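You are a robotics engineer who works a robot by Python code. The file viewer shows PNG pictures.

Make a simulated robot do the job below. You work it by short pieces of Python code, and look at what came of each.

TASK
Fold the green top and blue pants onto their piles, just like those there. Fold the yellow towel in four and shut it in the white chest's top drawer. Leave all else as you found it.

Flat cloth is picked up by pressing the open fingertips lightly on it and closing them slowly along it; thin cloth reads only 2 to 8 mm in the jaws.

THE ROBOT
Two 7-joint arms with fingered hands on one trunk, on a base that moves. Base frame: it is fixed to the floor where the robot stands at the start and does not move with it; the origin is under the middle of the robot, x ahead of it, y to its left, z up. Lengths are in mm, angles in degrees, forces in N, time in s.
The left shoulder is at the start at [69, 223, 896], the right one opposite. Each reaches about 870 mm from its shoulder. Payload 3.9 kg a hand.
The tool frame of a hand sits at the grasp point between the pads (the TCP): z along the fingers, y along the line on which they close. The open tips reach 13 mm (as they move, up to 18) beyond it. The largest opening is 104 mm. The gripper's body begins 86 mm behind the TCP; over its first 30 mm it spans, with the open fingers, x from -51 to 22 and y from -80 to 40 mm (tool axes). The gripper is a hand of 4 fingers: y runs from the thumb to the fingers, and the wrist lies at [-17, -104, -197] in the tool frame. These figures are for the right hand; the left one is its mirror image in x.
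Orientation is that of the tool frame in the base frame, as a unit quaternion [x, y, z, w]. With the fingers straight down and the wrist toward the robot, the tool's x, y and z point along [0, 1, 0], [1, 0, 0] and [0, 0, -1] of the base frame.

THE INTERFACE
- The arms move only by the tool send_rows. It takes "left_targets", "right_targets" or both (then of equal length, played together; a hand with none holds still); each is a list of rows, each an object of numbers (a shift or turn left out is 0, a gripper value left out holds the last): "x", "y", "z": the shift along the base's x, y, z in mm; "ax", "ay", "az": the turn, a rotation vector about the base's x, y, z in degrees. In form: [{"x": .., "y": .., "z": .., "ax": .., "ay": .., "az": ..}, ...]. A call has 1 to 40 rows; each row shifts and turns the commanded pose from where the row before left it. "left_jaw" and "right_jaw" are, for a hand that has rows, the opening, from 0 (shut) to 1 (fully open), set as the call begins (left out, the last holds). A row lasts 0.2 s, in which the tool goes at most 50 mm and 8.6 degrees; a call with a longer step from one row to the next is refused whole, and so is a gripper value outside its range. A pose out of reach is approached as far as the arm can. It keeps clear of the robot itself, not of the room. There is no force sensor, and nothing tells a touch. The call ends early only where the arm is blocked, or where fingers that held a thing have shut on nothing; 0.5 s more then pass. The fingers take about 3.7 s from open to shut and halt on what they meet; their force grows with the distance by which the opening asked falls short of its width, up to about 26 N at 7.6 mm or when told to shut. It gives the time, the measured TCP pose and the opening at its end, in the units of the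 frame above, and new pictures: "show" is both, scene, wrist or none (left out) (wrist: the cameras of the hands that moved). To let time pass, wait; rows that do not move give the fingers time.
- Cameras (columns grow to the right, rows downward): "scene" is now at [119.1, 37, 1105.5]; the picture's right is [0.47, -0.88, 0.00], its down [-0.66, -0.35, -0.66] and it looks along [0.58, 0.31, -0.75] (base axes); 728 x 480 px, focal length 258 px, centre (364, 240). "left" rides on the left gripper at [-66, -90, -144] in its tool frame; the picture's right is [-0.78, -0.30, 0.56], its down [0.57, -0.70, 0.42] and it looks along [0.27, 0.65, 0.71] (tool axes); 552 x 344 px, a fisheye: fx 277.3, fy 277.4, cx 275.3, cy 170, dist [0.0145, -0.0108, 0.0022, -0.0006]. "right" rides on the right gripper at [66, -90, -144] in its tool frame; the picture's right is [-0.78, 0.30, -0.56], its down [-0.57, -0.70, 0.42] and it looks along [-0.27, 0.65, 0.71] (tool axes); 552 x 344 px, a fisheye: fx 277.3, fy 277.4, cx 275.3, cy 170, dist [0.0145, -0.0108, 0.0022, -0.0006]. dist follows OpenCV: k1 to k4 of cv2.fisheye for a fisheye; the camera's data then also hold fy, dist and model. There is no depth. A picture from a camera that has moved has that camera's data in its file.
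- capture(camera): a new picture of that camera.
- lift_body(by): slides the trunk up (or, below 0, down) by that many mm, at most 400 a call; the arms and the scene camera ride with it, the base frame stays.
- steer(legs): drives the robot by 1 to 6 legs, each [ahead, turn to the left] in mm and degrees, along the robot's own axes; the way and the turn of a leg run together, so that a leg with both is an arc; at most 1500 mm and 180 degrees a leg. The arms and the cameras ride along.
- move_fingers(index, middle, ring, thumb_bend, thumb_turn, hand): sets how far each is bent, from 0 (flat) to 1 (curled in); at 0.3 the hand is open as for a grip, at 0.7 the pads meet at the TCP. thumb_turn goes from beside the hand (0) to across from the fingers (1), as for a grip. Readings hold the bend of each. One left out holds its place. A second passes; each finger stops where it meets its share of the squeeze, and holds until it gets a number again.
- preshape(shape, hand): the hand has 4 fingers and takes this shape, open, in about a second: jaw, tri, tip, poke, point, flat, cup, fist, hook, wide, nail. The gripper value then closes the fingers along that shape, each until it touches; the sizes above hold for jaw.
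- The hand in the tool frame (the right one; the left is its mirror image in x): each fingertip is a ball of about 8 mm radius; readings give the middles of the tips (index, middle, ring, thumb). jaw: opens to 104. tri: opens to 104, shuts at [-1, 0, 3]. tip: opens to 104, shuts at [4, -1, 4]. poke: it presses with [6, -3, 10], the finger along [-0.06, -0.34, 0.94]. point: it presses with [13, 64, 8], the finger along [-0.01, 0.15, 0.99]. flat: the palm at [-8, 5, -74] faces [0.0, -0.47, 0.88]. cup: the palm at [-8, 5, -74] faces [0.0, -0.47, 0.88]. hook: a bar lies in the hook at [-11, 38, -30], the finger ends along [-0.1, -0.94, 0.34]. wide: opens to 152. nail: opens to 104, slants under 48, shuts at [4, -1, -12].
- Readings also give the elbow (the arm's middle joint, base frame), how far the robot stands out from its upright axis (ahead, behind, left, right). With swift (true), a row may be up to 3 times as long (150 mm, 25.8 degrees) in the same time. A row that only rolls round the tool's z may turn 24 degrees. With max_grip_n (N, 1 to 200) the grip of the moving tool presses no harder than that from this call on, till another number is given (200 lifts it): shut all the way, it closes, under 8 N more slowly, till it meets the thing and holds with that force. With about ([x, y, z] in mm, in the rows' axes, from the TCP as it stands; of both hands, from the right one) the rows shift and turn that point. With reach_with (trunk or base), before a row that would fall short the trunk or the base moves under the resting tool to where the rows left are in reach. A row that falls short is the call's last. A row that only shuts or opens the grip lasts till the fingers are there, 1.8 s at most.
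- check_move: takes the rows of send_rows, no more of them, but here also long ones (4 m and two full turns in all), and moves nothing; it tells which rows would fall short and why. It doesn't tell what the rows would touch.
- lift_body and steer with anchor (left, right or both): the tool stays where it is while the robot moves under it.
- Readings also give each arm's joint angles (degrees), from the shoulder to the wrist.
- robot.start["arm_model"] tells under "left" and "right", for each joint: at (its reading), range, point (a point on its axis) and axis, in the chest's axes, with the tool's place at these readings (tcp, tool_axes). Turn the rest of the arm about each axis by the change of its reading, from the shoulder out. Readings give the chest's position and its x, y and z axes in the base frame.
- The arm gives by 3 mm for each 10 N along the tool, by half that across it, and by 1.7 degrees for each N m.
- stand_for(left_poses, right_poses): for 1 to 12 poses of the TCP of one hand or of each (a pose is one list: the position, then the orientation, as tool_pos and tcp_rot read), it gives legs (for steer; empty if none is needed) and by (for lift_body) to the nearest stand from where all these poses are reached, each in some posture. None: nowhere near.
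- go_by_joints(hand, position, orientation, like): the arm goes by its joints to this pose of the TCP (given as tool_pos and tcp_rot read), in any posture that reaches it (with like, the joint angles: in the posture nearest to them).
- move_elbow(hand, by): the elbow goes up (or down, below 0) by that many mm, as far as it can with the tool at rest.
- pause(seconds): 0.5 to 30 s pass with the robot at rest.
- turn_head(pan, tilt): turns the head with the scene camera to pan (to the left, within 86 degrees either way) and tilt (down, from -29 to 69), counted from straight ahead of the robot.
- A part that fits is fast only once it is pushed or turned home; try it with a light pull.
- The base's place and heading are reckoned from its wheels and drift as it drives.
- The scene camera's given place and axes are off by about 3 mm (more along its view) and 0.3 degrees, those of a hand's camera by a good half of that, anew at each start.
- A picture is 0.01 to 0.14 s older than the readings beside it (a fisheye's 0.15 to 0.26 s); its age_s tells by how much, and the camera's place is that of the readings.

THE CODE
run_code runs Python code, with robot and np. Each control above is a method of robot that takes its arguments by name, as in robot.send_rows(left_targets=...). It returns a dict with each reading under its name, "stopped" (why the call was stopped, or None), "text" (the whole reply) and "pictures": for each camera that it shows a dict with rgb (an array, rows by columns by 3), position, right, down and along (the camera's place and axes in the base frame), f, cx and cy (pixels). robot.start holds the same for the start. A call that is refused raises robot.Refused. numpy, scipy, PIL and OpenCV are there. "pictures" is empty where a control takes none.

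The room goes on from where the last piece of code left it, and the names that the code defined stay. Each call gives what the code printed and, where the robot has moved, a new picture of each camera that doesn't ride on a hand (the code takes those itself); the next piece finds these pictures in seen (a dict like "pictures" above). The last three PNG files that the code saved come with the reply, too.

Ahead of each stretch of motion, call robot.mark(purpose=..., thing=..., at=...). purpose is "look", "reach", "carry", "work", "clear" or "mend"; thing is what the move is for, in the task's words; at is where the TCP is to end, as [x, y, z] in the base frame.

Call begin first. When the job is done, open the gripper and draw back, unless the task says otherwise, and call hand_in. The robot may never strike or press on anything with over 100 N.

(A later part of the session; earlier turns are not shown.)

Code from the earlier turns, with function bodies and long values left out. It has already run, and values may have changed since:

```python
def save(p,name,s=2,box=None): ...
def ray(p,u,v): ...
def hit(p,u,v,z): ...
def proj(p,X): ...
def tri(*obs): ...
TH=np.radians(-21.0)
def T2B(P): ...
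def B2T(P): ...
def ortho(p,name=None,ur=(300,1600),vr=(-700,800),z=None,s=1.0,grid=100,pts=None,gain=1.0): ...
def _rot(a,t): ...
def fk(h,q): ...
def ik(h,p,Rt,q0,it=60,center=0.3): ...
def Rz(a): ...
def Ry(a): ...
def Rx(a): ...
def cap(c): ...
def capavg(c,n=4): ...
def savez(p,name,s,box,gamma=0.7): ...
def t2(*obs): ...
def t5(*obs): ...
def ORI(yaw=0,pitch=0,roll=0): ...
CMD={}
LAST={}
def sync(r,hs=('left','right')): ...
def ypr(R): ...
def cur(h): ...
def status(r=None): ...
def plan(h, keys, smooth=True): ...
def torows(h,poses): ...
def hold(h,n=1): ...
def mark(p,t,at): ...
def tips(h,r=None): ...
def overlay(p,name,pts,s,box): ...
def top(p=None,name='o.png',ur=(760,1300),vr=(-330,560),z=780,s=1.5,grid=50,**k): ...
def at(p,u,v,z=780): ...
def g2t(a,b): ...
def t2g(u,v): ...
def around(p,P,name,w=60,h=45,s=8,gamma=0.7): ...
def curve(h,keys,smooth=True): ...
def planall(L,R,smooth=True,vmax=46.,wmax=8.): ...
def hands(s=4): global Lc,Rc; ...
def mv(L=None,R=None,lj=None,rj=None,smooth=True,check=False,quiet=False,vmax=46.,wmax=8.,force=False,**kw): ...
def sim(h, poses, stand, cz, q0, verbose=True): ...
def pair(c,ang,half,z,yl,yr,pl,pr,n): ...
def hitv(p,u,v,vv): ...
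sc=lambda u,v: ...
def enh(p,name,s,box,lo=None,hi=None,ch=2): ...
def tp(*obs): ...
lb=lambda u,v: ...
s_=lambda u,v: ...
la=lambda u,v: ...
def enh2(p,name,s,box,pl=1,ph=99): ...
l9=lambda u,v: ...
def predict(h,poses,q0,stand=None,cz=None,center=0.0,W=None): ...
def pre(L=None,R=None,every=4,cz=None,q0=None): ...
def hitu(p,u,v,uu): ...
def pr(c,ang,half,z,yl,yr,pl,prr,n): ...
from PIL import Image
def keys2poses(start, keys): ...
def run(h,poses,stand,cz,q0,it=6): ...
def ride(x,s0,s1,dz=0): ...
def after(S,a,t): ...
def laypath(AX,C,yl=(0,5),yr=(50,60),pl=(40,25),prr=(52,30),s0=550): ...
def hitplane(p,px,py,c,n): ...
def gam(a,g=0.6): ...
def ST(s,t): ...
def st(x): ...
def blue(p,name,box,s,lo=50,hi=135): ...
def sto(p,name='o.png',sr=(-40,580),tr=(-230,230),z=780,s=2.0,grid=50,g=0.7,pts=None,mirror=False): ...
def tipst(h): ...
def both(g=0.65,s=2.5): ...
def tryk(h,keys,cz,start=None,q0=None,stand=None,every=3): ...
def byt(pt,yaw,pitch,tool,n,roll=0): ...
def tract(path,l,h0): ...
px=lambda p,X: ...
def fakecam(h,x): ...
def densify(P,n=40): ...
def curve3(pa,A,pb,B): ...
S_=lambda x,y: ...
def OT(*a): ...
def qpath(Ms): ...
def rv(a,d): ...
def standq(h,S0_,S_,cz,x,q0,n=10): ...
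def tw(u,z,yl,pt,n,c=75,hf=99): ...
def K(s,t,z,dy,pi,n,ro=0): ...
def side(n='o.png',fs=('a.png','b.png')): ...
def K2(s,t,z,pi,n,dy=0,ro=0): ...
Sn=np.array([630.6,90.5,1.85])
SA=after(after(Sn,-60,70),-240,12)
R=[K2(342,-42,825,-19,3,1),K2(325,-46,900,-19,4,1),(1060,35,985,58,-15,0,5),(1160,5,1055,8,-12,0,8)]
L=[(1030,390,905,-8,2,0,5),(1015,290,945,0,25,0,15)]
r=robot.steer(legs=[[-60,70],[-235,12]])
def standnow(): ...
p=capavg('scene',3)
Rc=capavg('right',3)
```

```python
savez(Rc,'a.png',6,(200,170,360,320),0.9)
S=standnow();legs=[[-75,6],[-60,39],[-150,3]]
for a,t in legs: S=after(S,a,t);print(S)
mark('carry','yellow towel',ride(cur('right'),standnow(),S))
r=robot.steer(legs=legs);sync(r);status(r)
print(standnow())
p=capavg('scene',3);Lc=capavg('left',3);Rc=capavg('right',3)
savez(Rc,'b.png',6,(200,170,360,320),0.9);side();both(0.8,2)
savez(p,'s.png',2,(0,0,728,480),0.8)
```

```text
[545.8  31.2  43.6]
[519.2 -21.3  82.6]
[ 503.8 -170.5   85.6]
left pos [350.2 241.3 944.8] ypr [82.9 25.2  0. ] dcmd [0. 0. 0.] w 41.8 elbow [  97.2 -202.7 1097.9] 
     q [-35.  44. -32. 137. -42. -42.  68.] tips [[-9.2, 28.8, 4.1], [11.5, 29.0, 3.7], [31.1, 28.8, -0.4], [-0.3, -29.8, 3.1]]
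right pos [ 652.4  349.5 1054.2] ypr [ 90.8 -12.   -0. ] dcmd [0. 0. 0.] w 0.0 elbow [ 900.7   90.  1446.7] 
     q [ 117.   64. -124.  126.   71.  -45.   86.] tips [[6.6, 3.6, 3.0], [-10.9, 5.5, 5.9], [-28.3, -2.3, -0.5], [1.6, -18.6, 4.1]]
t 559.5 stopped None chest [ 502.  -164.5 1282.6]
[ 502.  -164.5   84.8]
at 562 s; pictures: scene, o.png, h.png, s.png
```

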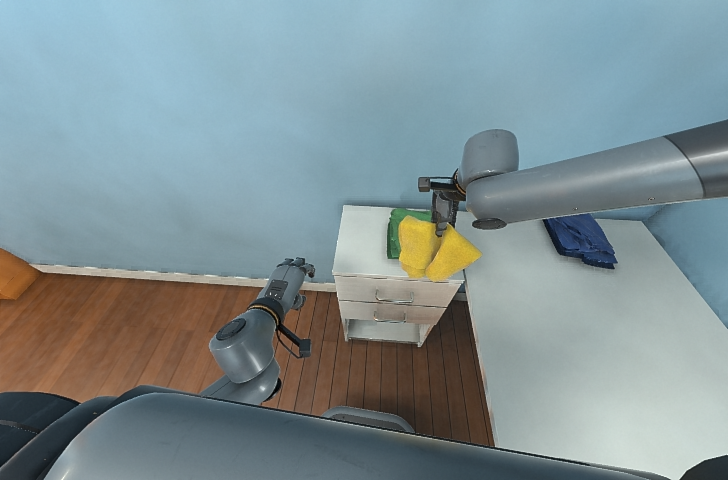

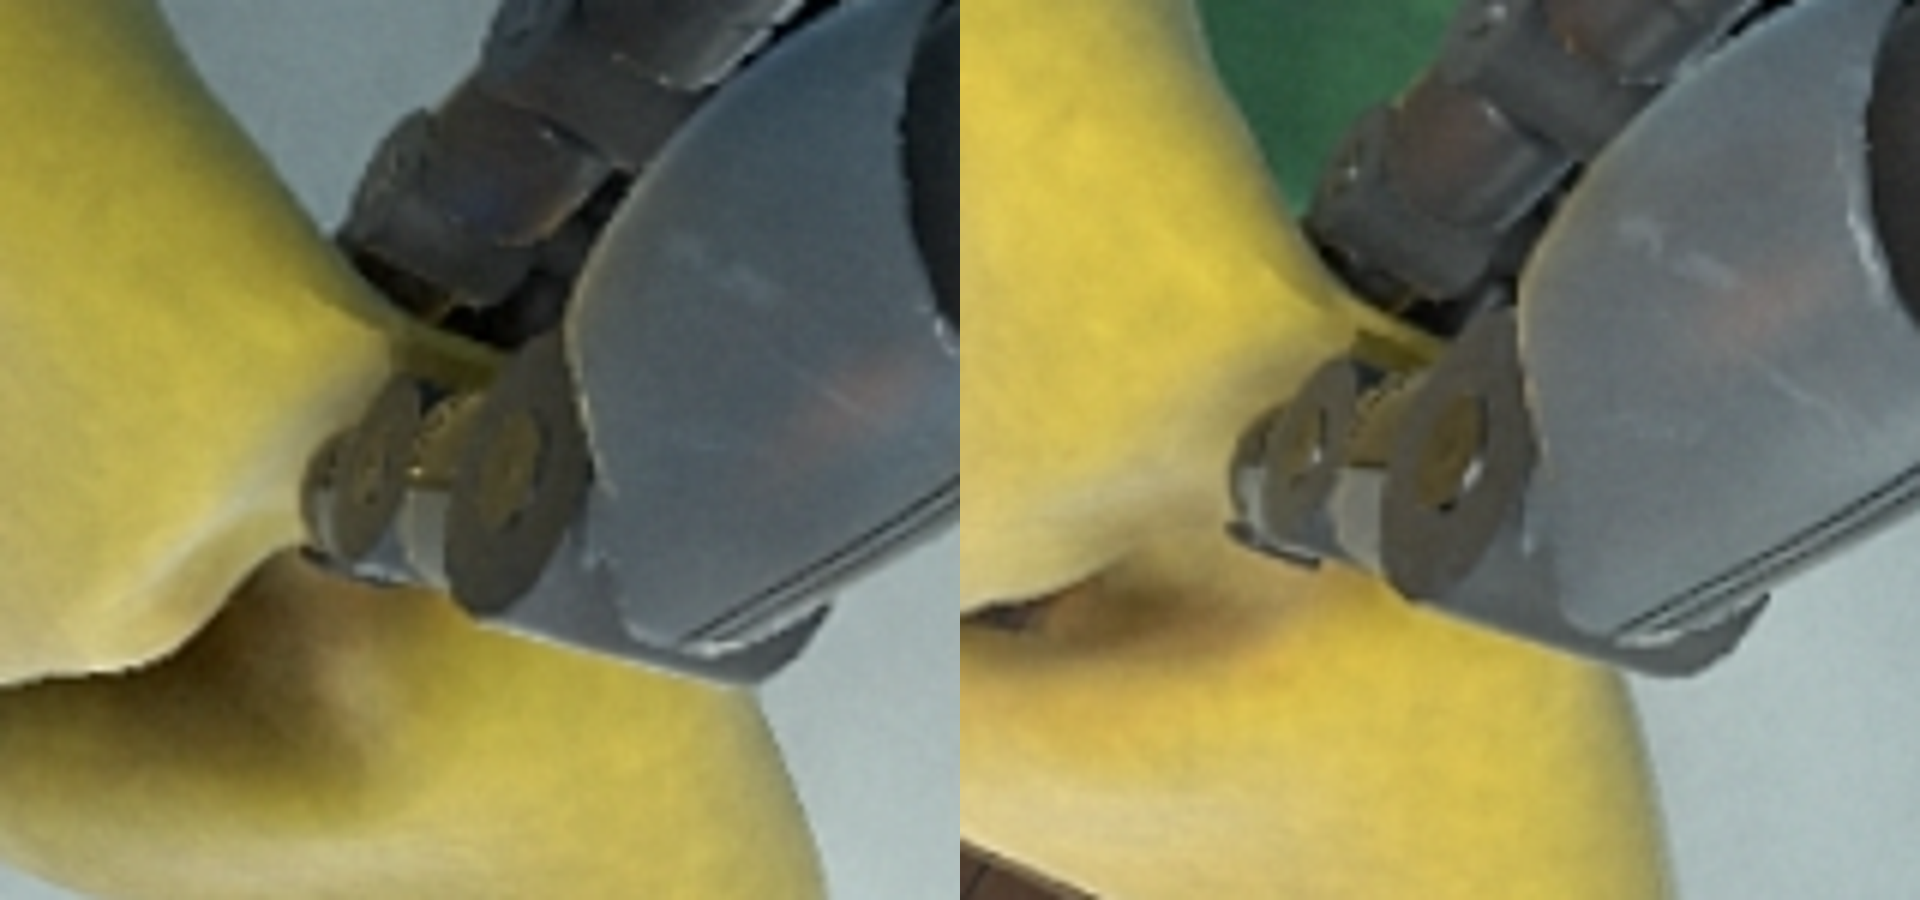

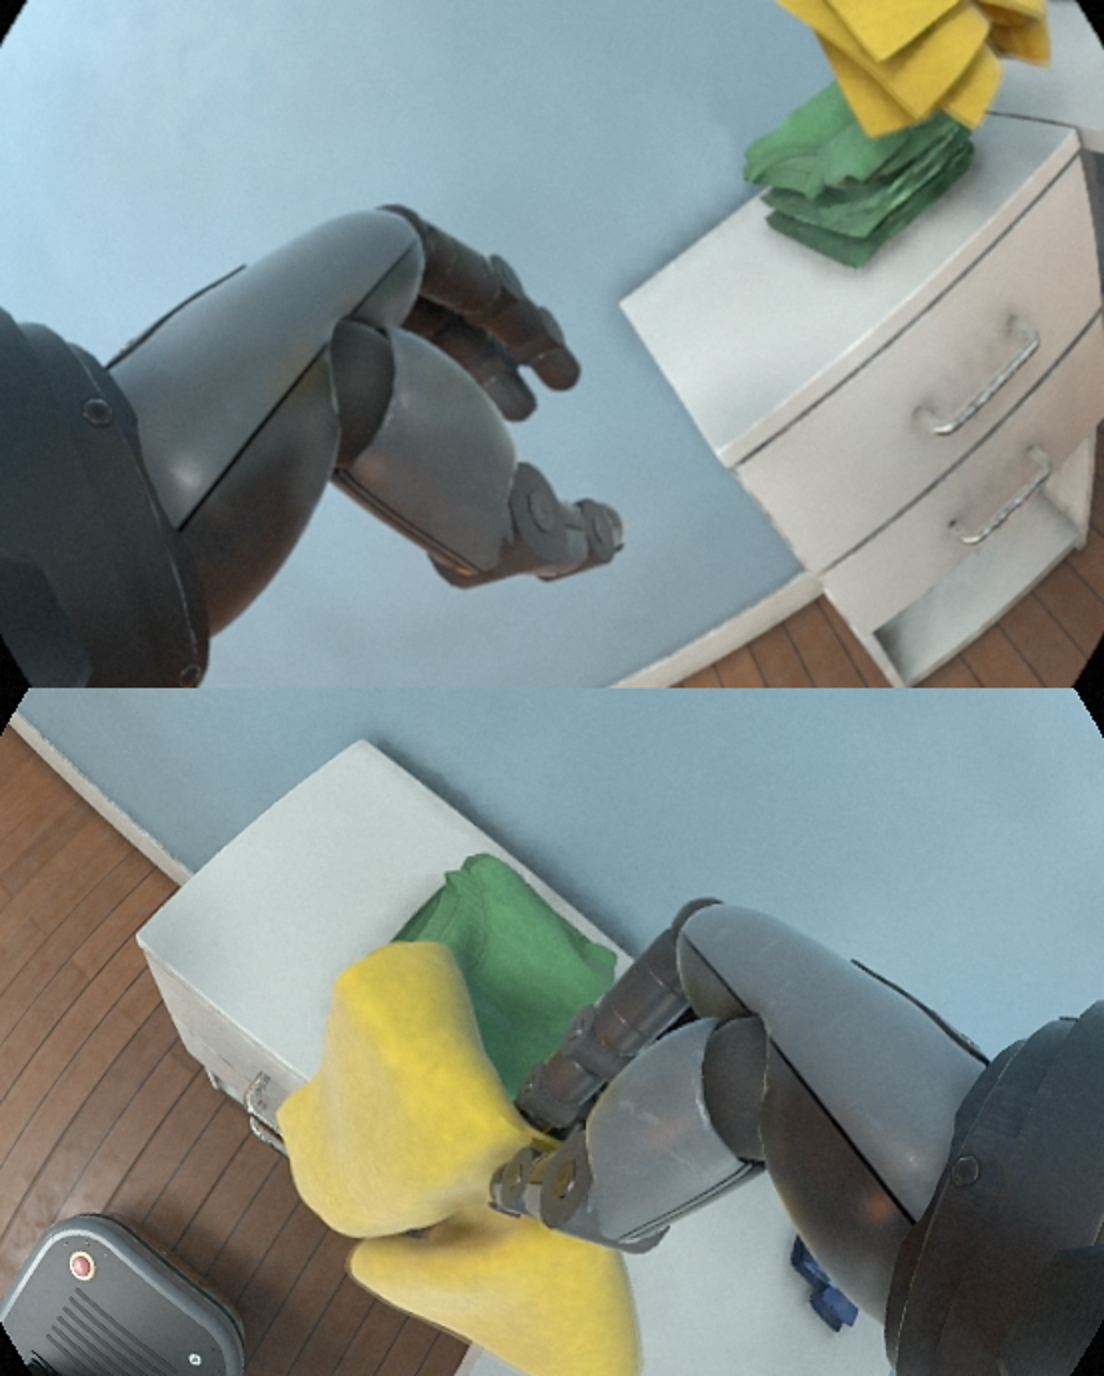

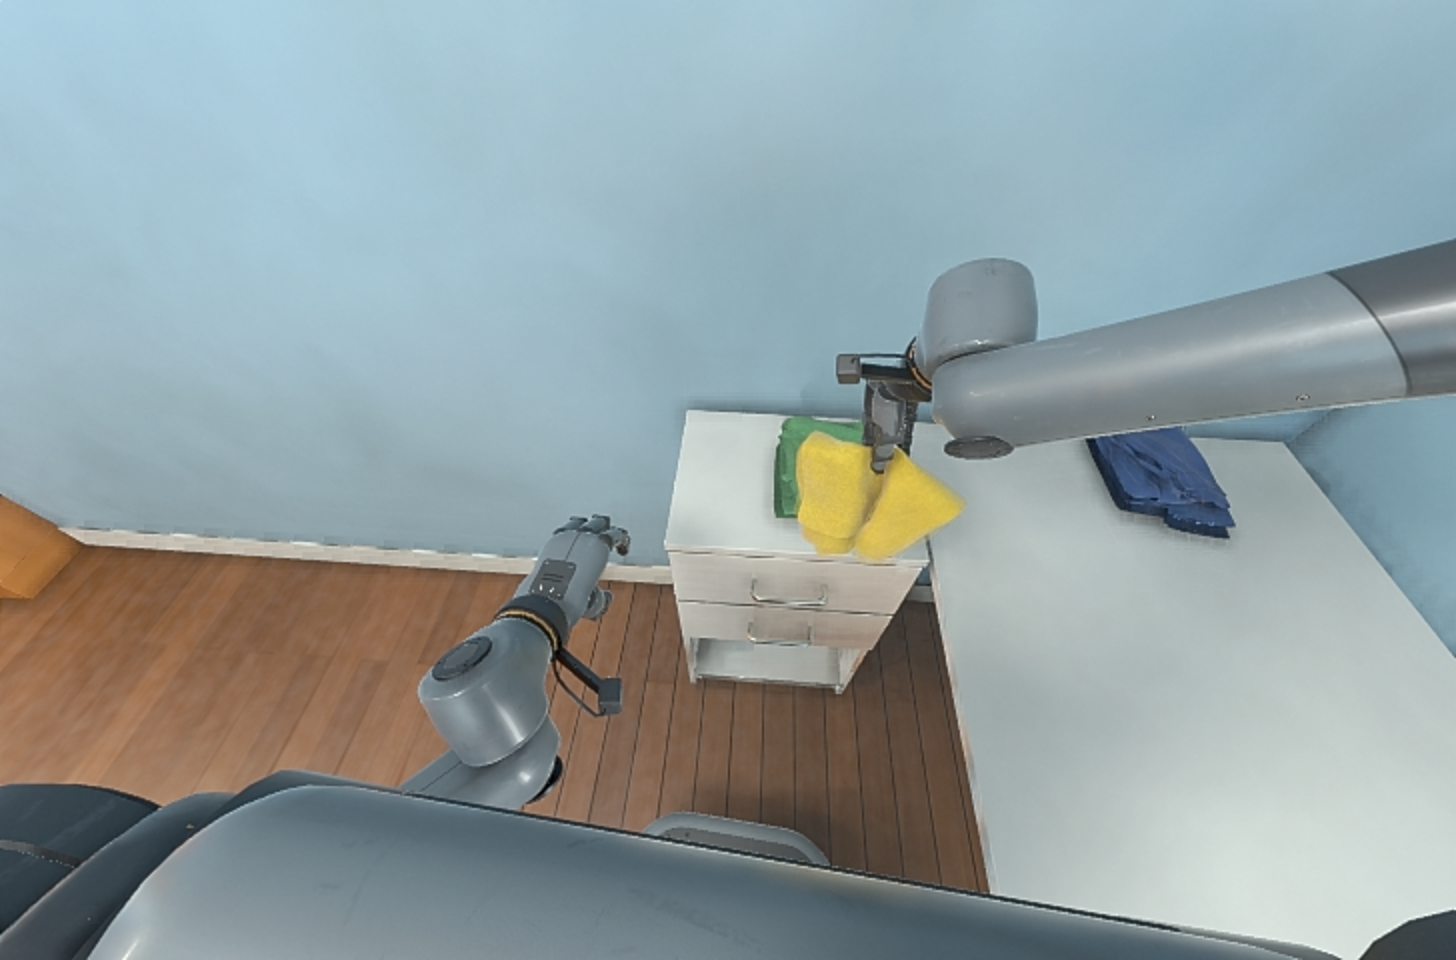

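```python
def tri(*obs):
    A=np.zeros((3,3));b=np.zeros(3);Ls=[]
    for pp,x,y in obs:
        o=np.array(pp['position'],float);d=hit(pp,x,y,o[2]-500)-o;d/=np.linalg.norm(d)
        if d[2]>0:d=-d
        M=np.eye(3)-np.outer(d,d);A+=M;b+=M@o;Ls.append((M,o))
    X=np.linalg.solve(A,b);return B2T(X),round(max(np.linalg.norm(M@(X-o)) for M,o in Ls),1)
hA,e1=tri((p,757/2,597/2),(Lc,941/2,431/2));hB,e2=tri((p,823/2,602/2),(Lc,1036/2,342/2))
print(hA,e1,hB,e2,tri((p,753/2,581/2),(Lc,925/2,414/2)),tri((p,826/2,586/2),(Lc,1016/2,324/2)))
print('top corners',tri((p,665/2,543/2),(Lc,718/2,452/2)),at(p,665/2,543/2),at(p,932/2,561/2),at(Lc,1076/2,130/2))
H=(hA+hB)/2;print(H)
assert np.linalg.norm(H-[583,343,662])<35
P_st,L_st=p,Lc
mark('reach','top drawer of the white chest',H)
r=robot.lift_body(by=-100);sync(r)
L=[(470,240,770,87,42,0,6),(H[0]+4,H[1]-48,H[2]+33,90,55,0,6)]
mv(L,None,lj=0.38)
p=cap('scene');Lc=capavg('left',2)
savez(Lc,'h.png',2.5,(0,0,552,344),0.9);savez(p,'s.png',4,(280,150,540,380),0.9)
```

```text
[531.7 348.7 669.4] 3.0 [645.  343.3 669.3] 0.9 (array([526.6, 366. , 684.7]), np.float64(2.1)) (array([652.3, 373.7, 668. ]), np.float64(0.6))
top corners (array([382.4, 377.4, 782.7]), np.float64(0.2)) [382.1 378.9 780. ] [798.8 367.3 780. ] [786.4 364.7 780. ]
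[588.3 346.  669.3]
left pos [593.5 298.4 701.8] ypr [89.9 55.3  0.1] dcmd [ 1.1  0.4 -0.5] w 40.5 elbow [313.6 -69.2 893.1] 
     q [  -2.   -1.  -50.   57. -115.  -64.  129.] tips [[-9.0, 27.8, 4.4], [11.3, 28.0, 5.0], [31.4, 27.8, 0.0], [-0.4, -27.9, 3.3]]
right pos [652.9 349.2 954.3] ypr [ 90.8 -12.   -0. ] dcmd [ 0.4  0.3 -0.5] w 0.0 elbow [ 900.6   89.6 1347.1] 
     q [ 117.   64. -124.  126.   71.  -45.   86.] tips [[6.6, 3.6, 3.0], [-10.9, 5.5, 5.9], [-28.3, -2.3, -0.5], [1.6, -18.6, 4.1]]
t 567.4 stopped None chest [ 502.7 -164.4 1182.4]
at 568 s; pictures: scene, h.png, s.png
```

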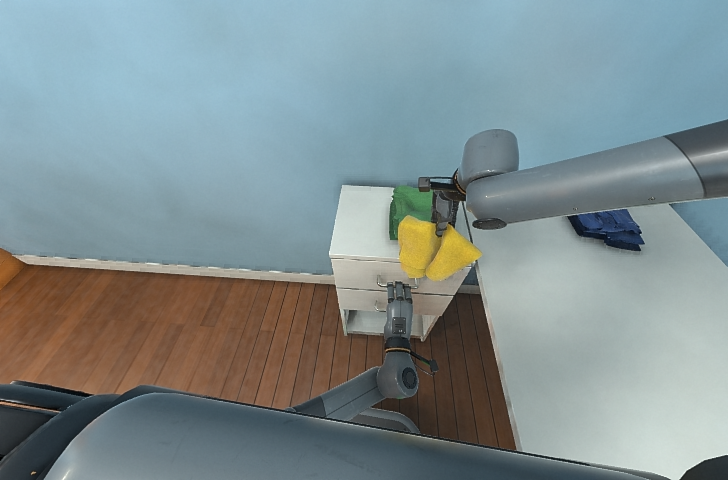

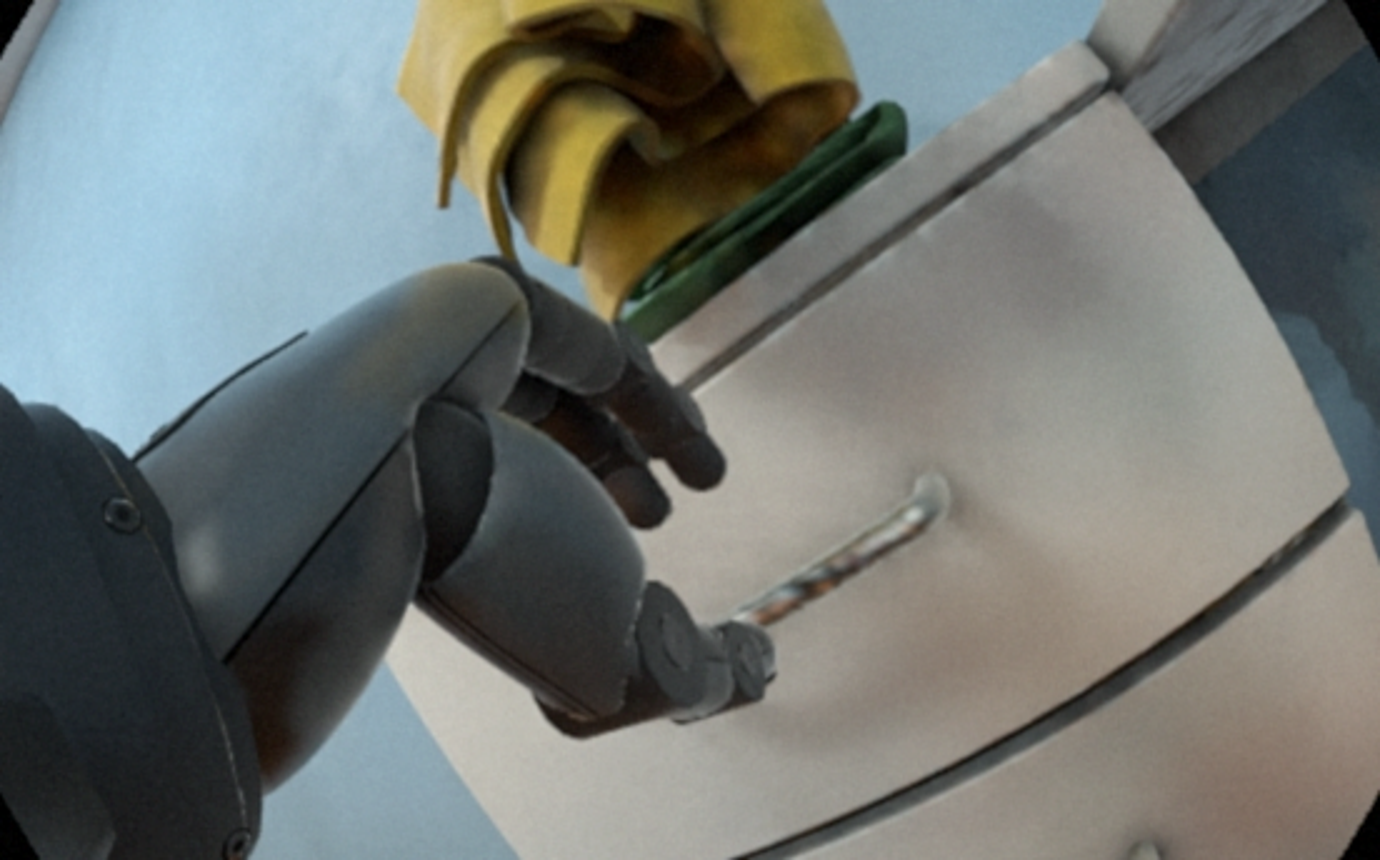

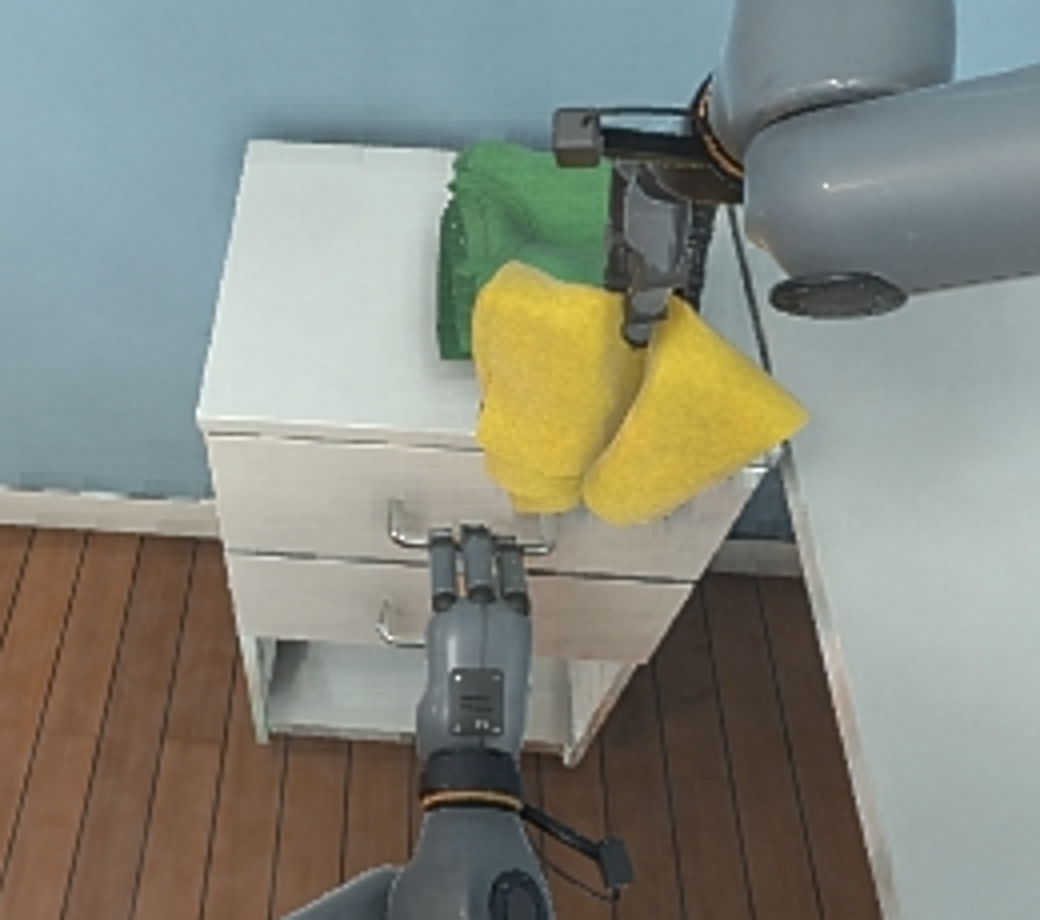

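```python
def planeof(pp,a,b):
    o=np.array(pp['position'],float);d1=hit(pp,*a,o[2]-100)-o;d2=hit(pp,*b,o[2]-100)-o;n=np.cross(d1,d2);return n/np.linalg.norm(n),o
pl=[planeof(Lc,(750/2.5,617/2.5),(910/2.5,519/2.5)),planeof(L_st,(946/2,428/2),(1032/2,347/2)),planeof(P_st,(762/2,598.5/2),(818/2,602/2)),planeof(p,(280+405/4,150+542/4),(280+545/4,150+548/4))]
eu=T2B([1,0,0])-T2B([0,0,0])
for u in (560,590,630):
    for idx in ([0,1],[0,2],[0,3]):
        A=np.array([pl[i][0] for i in idx]+[eu]);b=np.array([pl[i][0]@pl[i][1] for i in idx]+[u]);print(u,idx,B2T(np.linalg.solve(A,b)))
print('root',tri((Lc,932/2.5,492/2.5),(L_st,1016/2,324/2),(P_st,826/2,586/2)))
print('front corner',tri((Lc,1113/2.5,92/2.5),(L_st,1082/2,152/2)),'lower',tri((Lc,1347/2.5,485/2.5),(L_st,1100/2,308/2),(P_st,893/2,614/2)),'top',tri((Lc,1085/2.5,42/2.5),(L_st,1076/2,130/2)))
```

```text
560 [0, 1] [560.  344.2 675.8]
560 [0, 2] [560.  340.  676.5]
560 [0, 3] [560.  338.5 676.7]
590 [0, 1] [590.  342.5 675.5]
590 [0, 2] [590.  339.7 676. ]
590 [0, 3] [590.  338.9 676.2]
630 [0, 1] [630.  340.2 675.2]
630 [0, 2] [630.  339.3 675.4]
630 [0, 3] [630.  339.4 675.4]
root (array([650.1, 370.7, 673. ]), np.float64(1.5))
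front corner (array([796.7, 372.9, 749.6]), np.float64(1.8)) lower (array([790. , 371.4, 573.6]), np.float64(2.8)) top (array([801.6, 375. , 770.3]), np.float64(0.4))
at 568 s; pictures: none, as the robot has not moved
```

```python
G=np.array([592,347,670.5])
def DR(d,n): return (G[0]-0.028*d,G[1]-d,G[2],88.5,55,0,n)
mv([(G[0],G[1]-14,G[2]+10,88.5,55,0,3),DR(0,2)],None,lj=0.2,quiet=True)
mv([DR(0,6)],None,lj=0)
w=LAST['left_fingertips'];print(w)
assert w[1][1]-w[3][1]>18
mark('work','top drawer of the white chest',DR(230,0))
mv([DR(12,2),DR(50,3)],None)
assert abs(B2T(np.array(LAST['left_tool_pos'])-CMD['left'][0])[1])<10
mv([DR(165,5),DR(185,2)],None)
p=cap('scene');Lc=cap('left')
savez(Lc,'h.png',2.5,(0,0,552,344),0.9);savez(p,'s.png',4,(280,170,540,420),0.9)
```

```text
left pos [591.4 350.2 666. ] ypr [88.5 54.5  0.2] dcmd [-0.6  3.2 -4.5] w 4.0 elbow [331.3  -3.5 904. ] 
     q [  12.   -2.  -56.   40. -105.  -66.  138.] tips [[-8.2, 9.1, 3.6], [11.1, 7.8, 3.4], [29.8, 11.4, 0.0], [-0.7, -4.4, 1.9]]
right pos [653.  350.5 953.9] ypr [ 90.8 -12.1  -0.1] dcmd [ 0.5  1.6 -0.9] w 0.0 elbow [ 900.6   89.6 1347.1] 
     q [ 117.   64. -124.  126.   71.  -45.   86.] tips [[6.6, 3.6, 3.0], [-10.9, 5.5, 5.9], [-28.3, -2.3, -0.5], [1.6, -18.6, 4.1]]
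t 574.3 stopped None chest [ 502.7 -163.  1182.3]
[[-8.2, 9.1, 3.6], [11.1, 7.8, 3.4], [29.8, 11.4, 0.0], [-0.7, -4.4, 1.9]]
Traceback (most recent call last):
  File "code186", line 6, in <module>
    assert w[1][1]-w[3][1]>18
           ^^^^^^^^^^^^^^^^^^
AssertionError
at 574 s; pictures: scene
```

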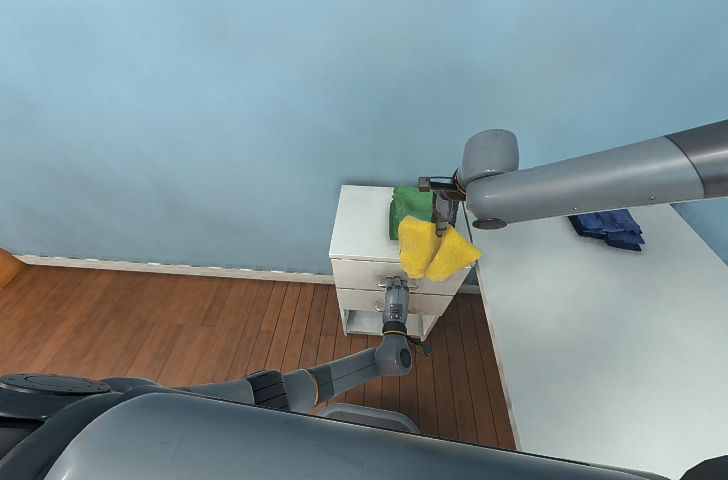

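```python
Lc=cap('left');savez(Lc,'h.png',5,(200,130,420,300),0.8)
```

```text
at 575 s; pictures: h.png
```

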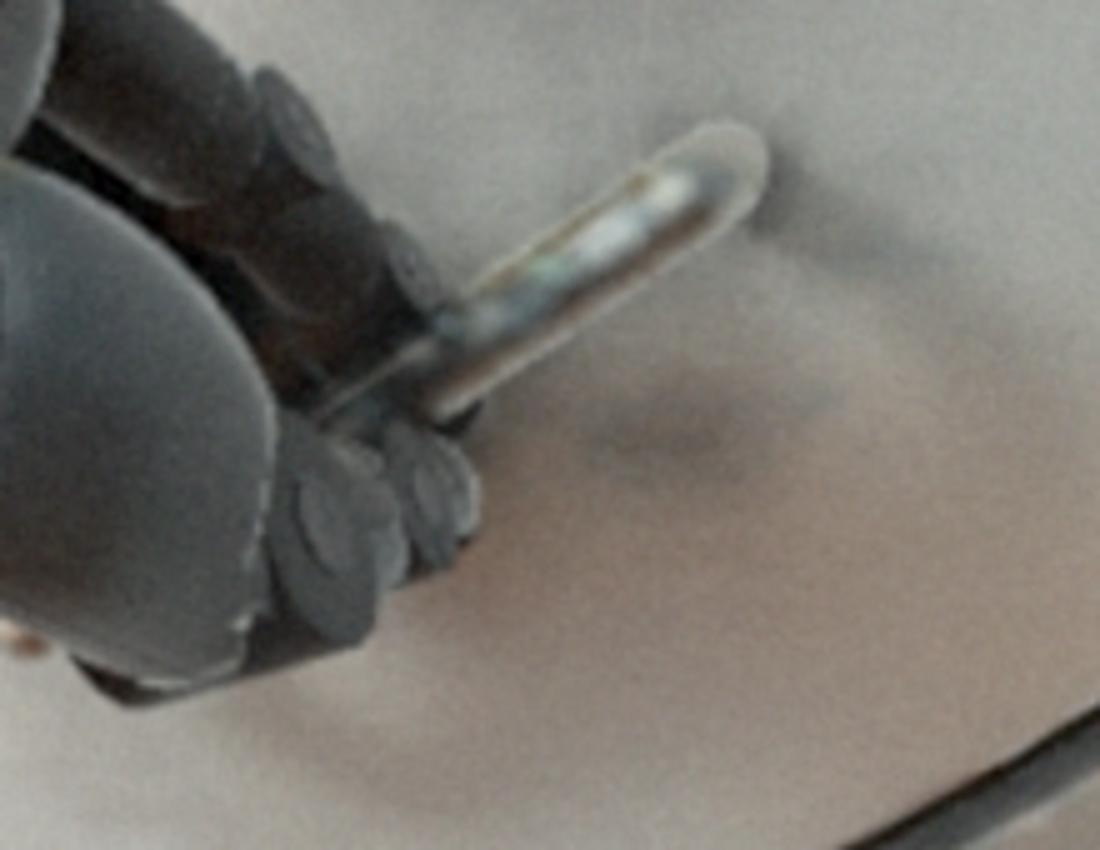

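```python
G=np.array([591.5,347,666.5])
mark('work','top drawer of the white chest',DR(230,0))
mv([DR(10,2),DR(45,3)],None)
assert abs(B2T(np.array(LAST['left_tool_pos'])-CMD['left'][0])[1])<10
mv([DR(160,5),DR(180,2)],None)
p=cap('scene');Lc=cap('left')
savez(Lc,'h.png',2.5,(0,0,552,344),0.9);savez(p,'s.png',4,(280,170,540,420),0.9)
```

```text
left pos [590.1 303.2 662.7] ypr [88.5 54.7  0.1] dcmd [-0.1  1.2 -3.8] w 3.2 elbow [317.4 -26.1 897.9] 
     q [   7.    0.  -61.   45. -103.  -70.  136.] tips [[-7.4, 7.9, 2.4], [10.4, 5.6, 2.0], [30.1, 9.6, 0.5], [-0.2, -1.0, 0.6]]
right pos [653.2 349.6 954. ] ypr [ 90.8 -12.1  -0.1] dcmd [ 0.7  0.7 -0.8] w 0.0 elbow [ 900.6   89.6 1347.1] 
     q [ 117.   64. -124.  126.   71.  -45.   86.] tips [[6.6, 3.6, 3.0], [-10.9, 5.5, 5.9], [-28.3, -2.3, -0.5], [1.6, -18.6, 4.1]]
t 576.3 stopped None chest [ 502.7 -164.1 1182.8]
left pos [587.8 167.8 662.6] ypr [88.1 54.7  0.3] dcmd [ 1.3  0.8 -3.9] w 3.1 elbow [ 291.1 -100.4  892.7] 
     q [  -7.    4.  -70.   55. -107.  -80.  132.] tips [[-7.4, 7.9, 2.4], [10.4, 5.6, 2.0], [30.1, 9.6, 0.5], [0.8, -2.0, 0.2]]
right pos [653.5 349.9 953.7] ypr [ 90.9 -12.1   0.1] dcmd [ 1.   1.  -1.1] w 0.0 elbow [ 900.6   89.6 1347.1] 
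     q [ 117.   64. -124.  126.   71.  -45.   86.] tips [[6.6, 3.6, 3.0], [-10.9, 5.5, 5.9], [-28.3, -2.3, -0.5], [1.6, -18.6, 4.1]]
t 578.4 stopped None chest [ 503.3 -163.4 1182.8]
at 579 s; pictures: scene, h.png, s.png
```

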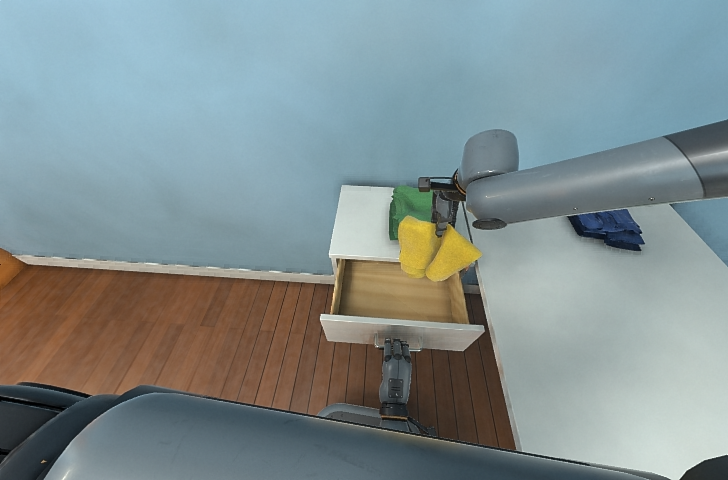

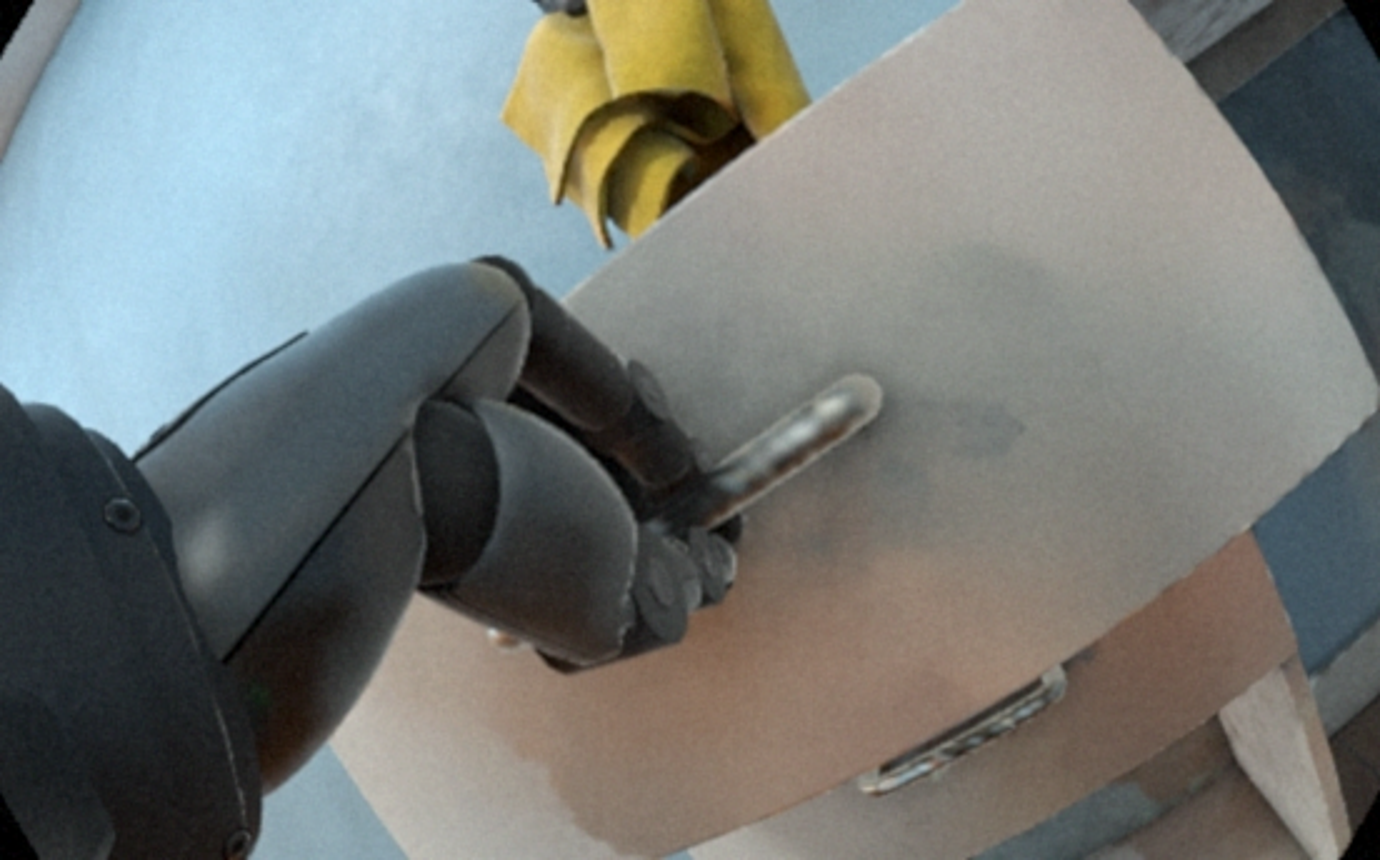

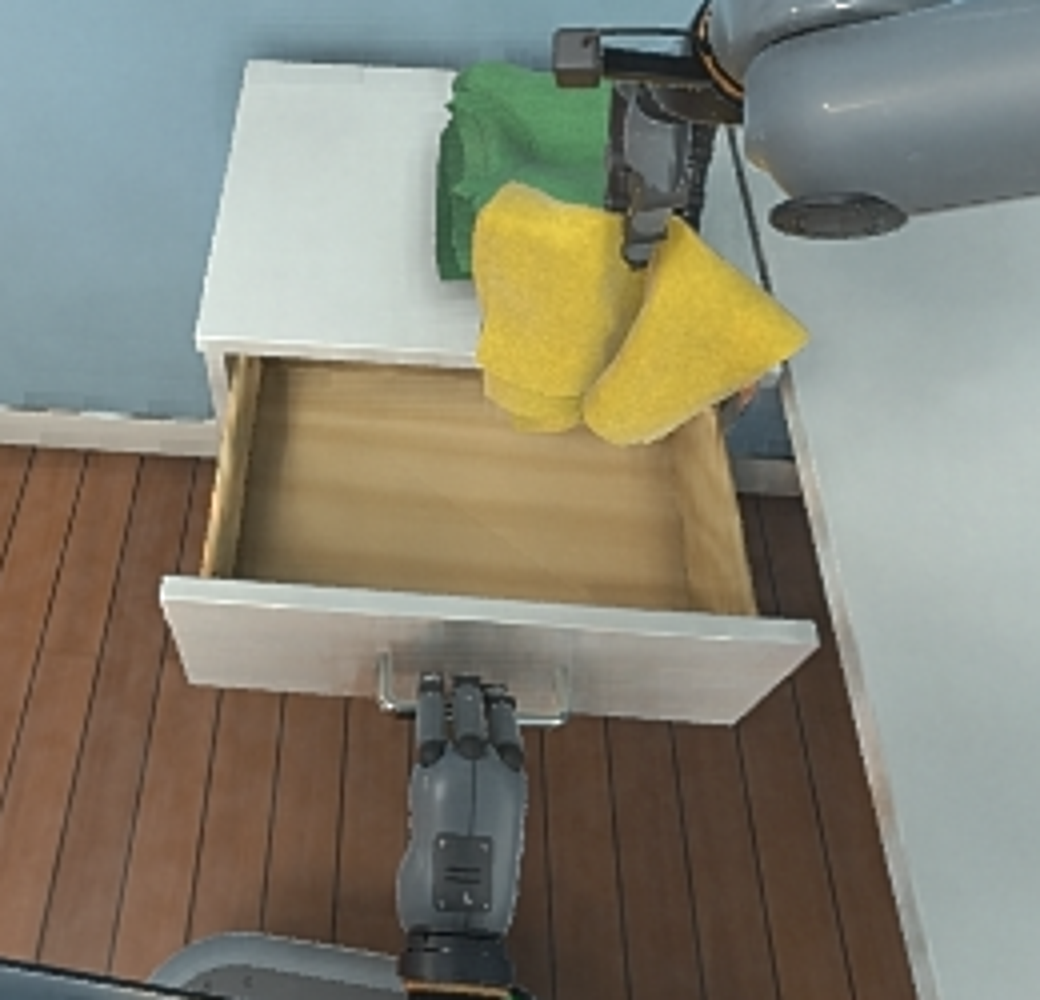

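```python
G=np.array([592,347,663.])
for d in (200,212,224,236,248):
    mv([DR(d,1)],None,quiet=True)
    e=B2T(np.array(LAST['left_tool_pos'])-CMD['left'][0]);print(d,e,B2T(LAST['left_tool_pos']),LAST['left_fingertips'][1],LAST['left_fingertips'][3])
    if e[1]>3.5: break
p=capavg('scene',2);Lc=cap('left');Rc=capavg('right',2)
savez(Rc,'h.png',2.5,(0,0,552,344),0.9);savez(p,'s.png',4,(280,170,540,420),0.9)
```

```text
200 [ 1.3  0.3 -0.9] [587.7 147.3 662.1] [10.4, 5.6, 2.0] [-0.2, -0.8, -0.3]
212 [ 1.1  0.3 -1.3] [587.2 135.3 661.7] [11.3, 5.6, 2.7] [-0.2, -0.8, -0.3]
224 [ 1.4  1.5 -1.4] [587.1 124.5 661.6] [11.3, 5.6, 2.7] [-0.2, -0.8, -0.3]
236 [ 1.4  0.9 -1.3] [586.8 111.9 661.7] [11.3, 5.6, 2.7] [-0.2, -0.8, -0.3]
248 [ 1.5 10.8 -1.6] [586.5 109.8 661.4] [10.8, 5.9, 3.2] [0.3, 0.7, 0.0]
at 586 s; pictures: scene, h.png, s.png
```

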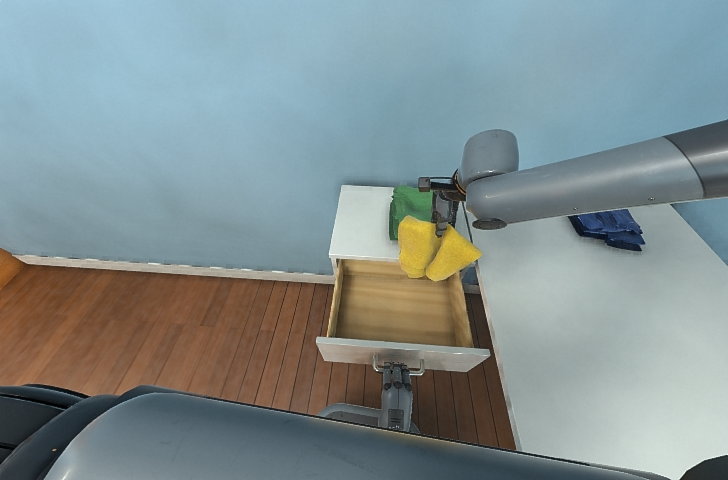

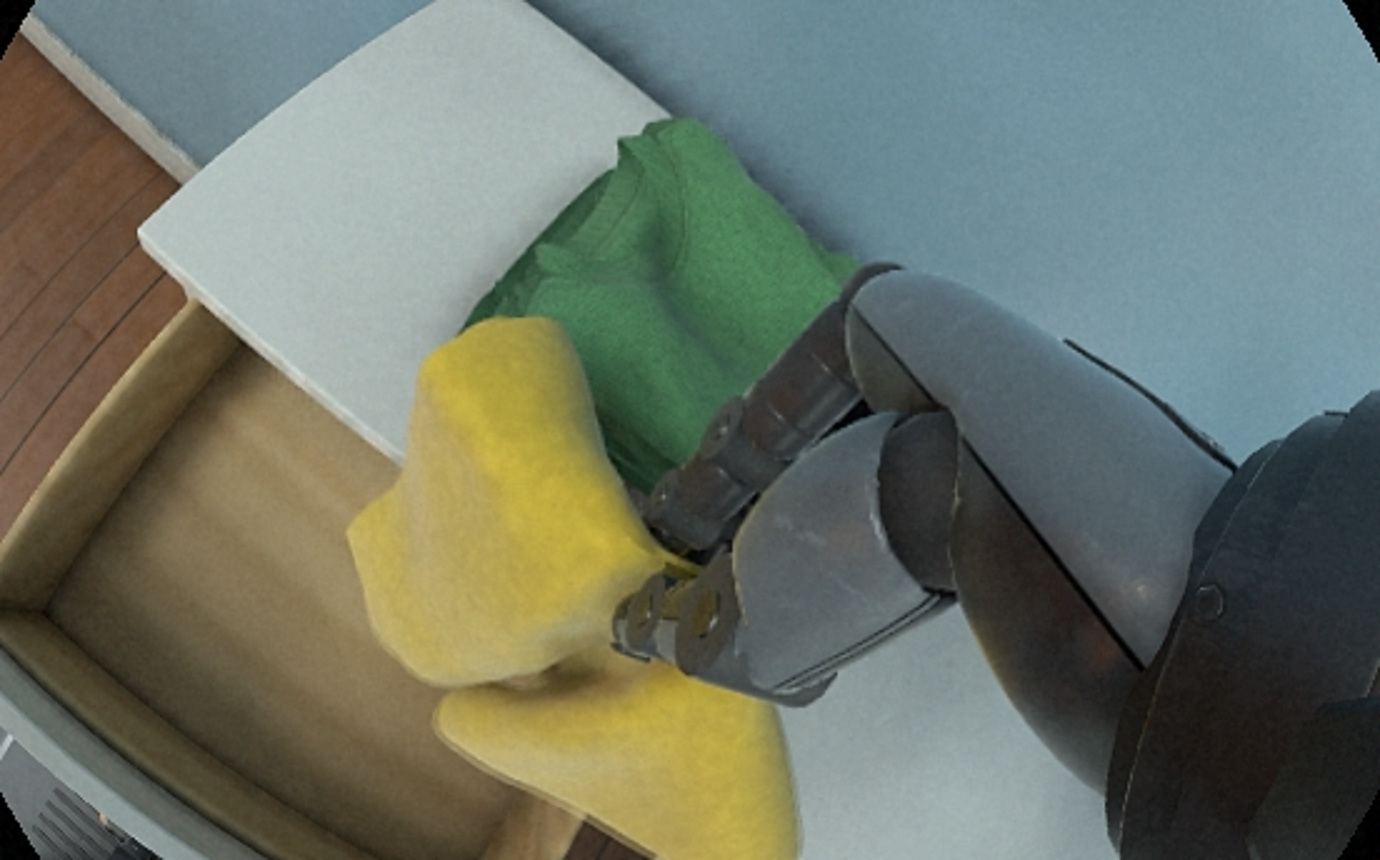

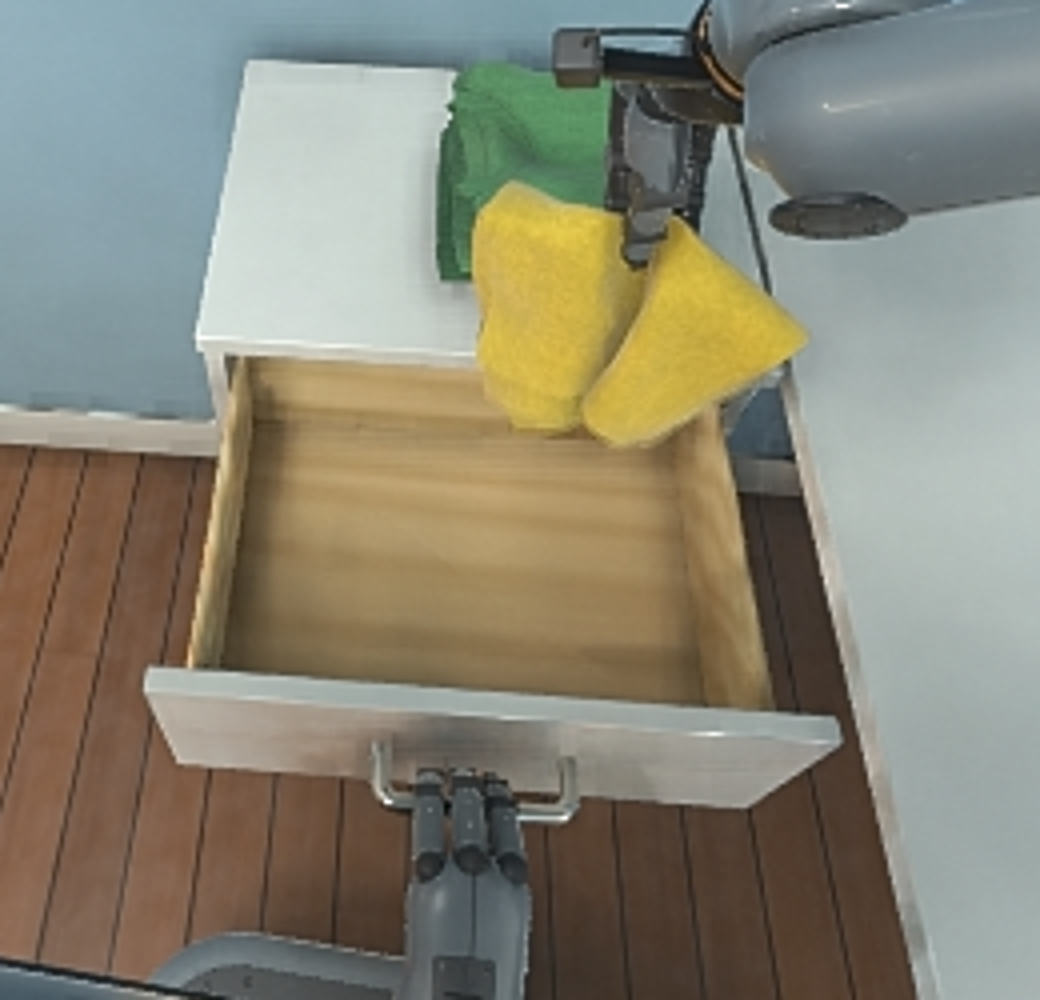

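```python
mv([DR(235,1)],None,quiet=True)
sc=lambda x,y:(280+x/4,170+y/4);rc=lambda x,y:(x/2.5,y/2.5)
ev=T2B([0,1,0])-T2B([0,0,0])
def line2(a,b,vs=(200,350)):
    for v in vs:
        A=np.array([a[0],b[0],ev]);print('  ',B2T(np.linalg.solve(A,[a[0]@a[1],b[0]@b[1],v])))
print('left floor');line2(planeof(p,sc(253,421),sc(223,660)),planeof(Rc,rc(243,347),rc(47,612)))
print('left top');line2(planeof(p,sc(241,365),sc(198,660)),planeof(Rc,rc(196,304),rc(8,552)))
for z in (595,605,615):
    print(z,'BL',at(p,*sc(253,421),z),'BR',at(p,*sc(676,443),z),'R',at(p,*sc(703,700),z),'FL',at(Rc,*rc(47,612),z),'L',at(p,*sc(223,660),z))
print('front top inner',at(p,*sc(148,669),750),at(p,*sc(833,717),750),'inner wall top',at(Rc,*rc(40,620),720))
P_dr,R_dr=p,Rc
```

```text
left floor
   [404.9 200.  590.5]
   [405.8 350.  584.3]
left top
   [403.4 200.  704.7]
   [406.5 350.  708.4]
595 BL [407.9 416.5 595. ] BR [775.2 412.7 595. ] R [762.7 198.2 595. ] FL [405.8 167.  595. ] L [405.6 209.7 595. ]
605 BL [409.1 410.8 605. ] BR [771.8 407.  605. ] R [759.5 195.2 605. ] FL [409.3 169.5 605. ] L [406.9 206.6 605. ]
615 BL [410.3 405.1 615. ] BR [768.4 401.4 615. ] R [756.2 192.3 615. ] FL [412.8 171.9 615. ] L [408.1 203.5 615. ]
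front top inner [380.2 154.1 750. ] [786.9 146.4 750. ] inner wall top [448.5 191.  720. ]
at 588 s; pictures: scene
```

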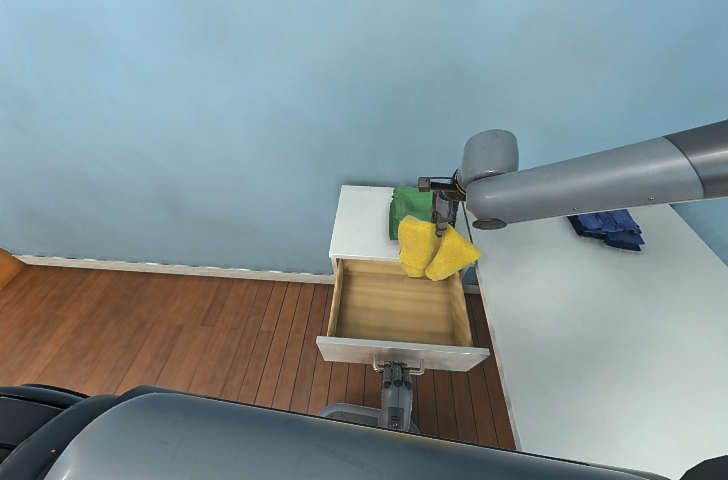

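```python
Lc=capavg('left',3)
savez(Lc,'a.png',6,(180,0,360,130),0.7);savez(L_st,'b.png',6,(370,0,550,130),0.7)
I=Image.new('RGB',(1080,1560));I.paste(Image.open('a.png'),(0,0));I.paste(Image.open('b.png'),(0,780));I.save('o.png')
savez(P_st,'a.png',8,(385,200,495,295),0.9)
```

```text
at 591 s; pictures: b.png, o.png, a.png
```

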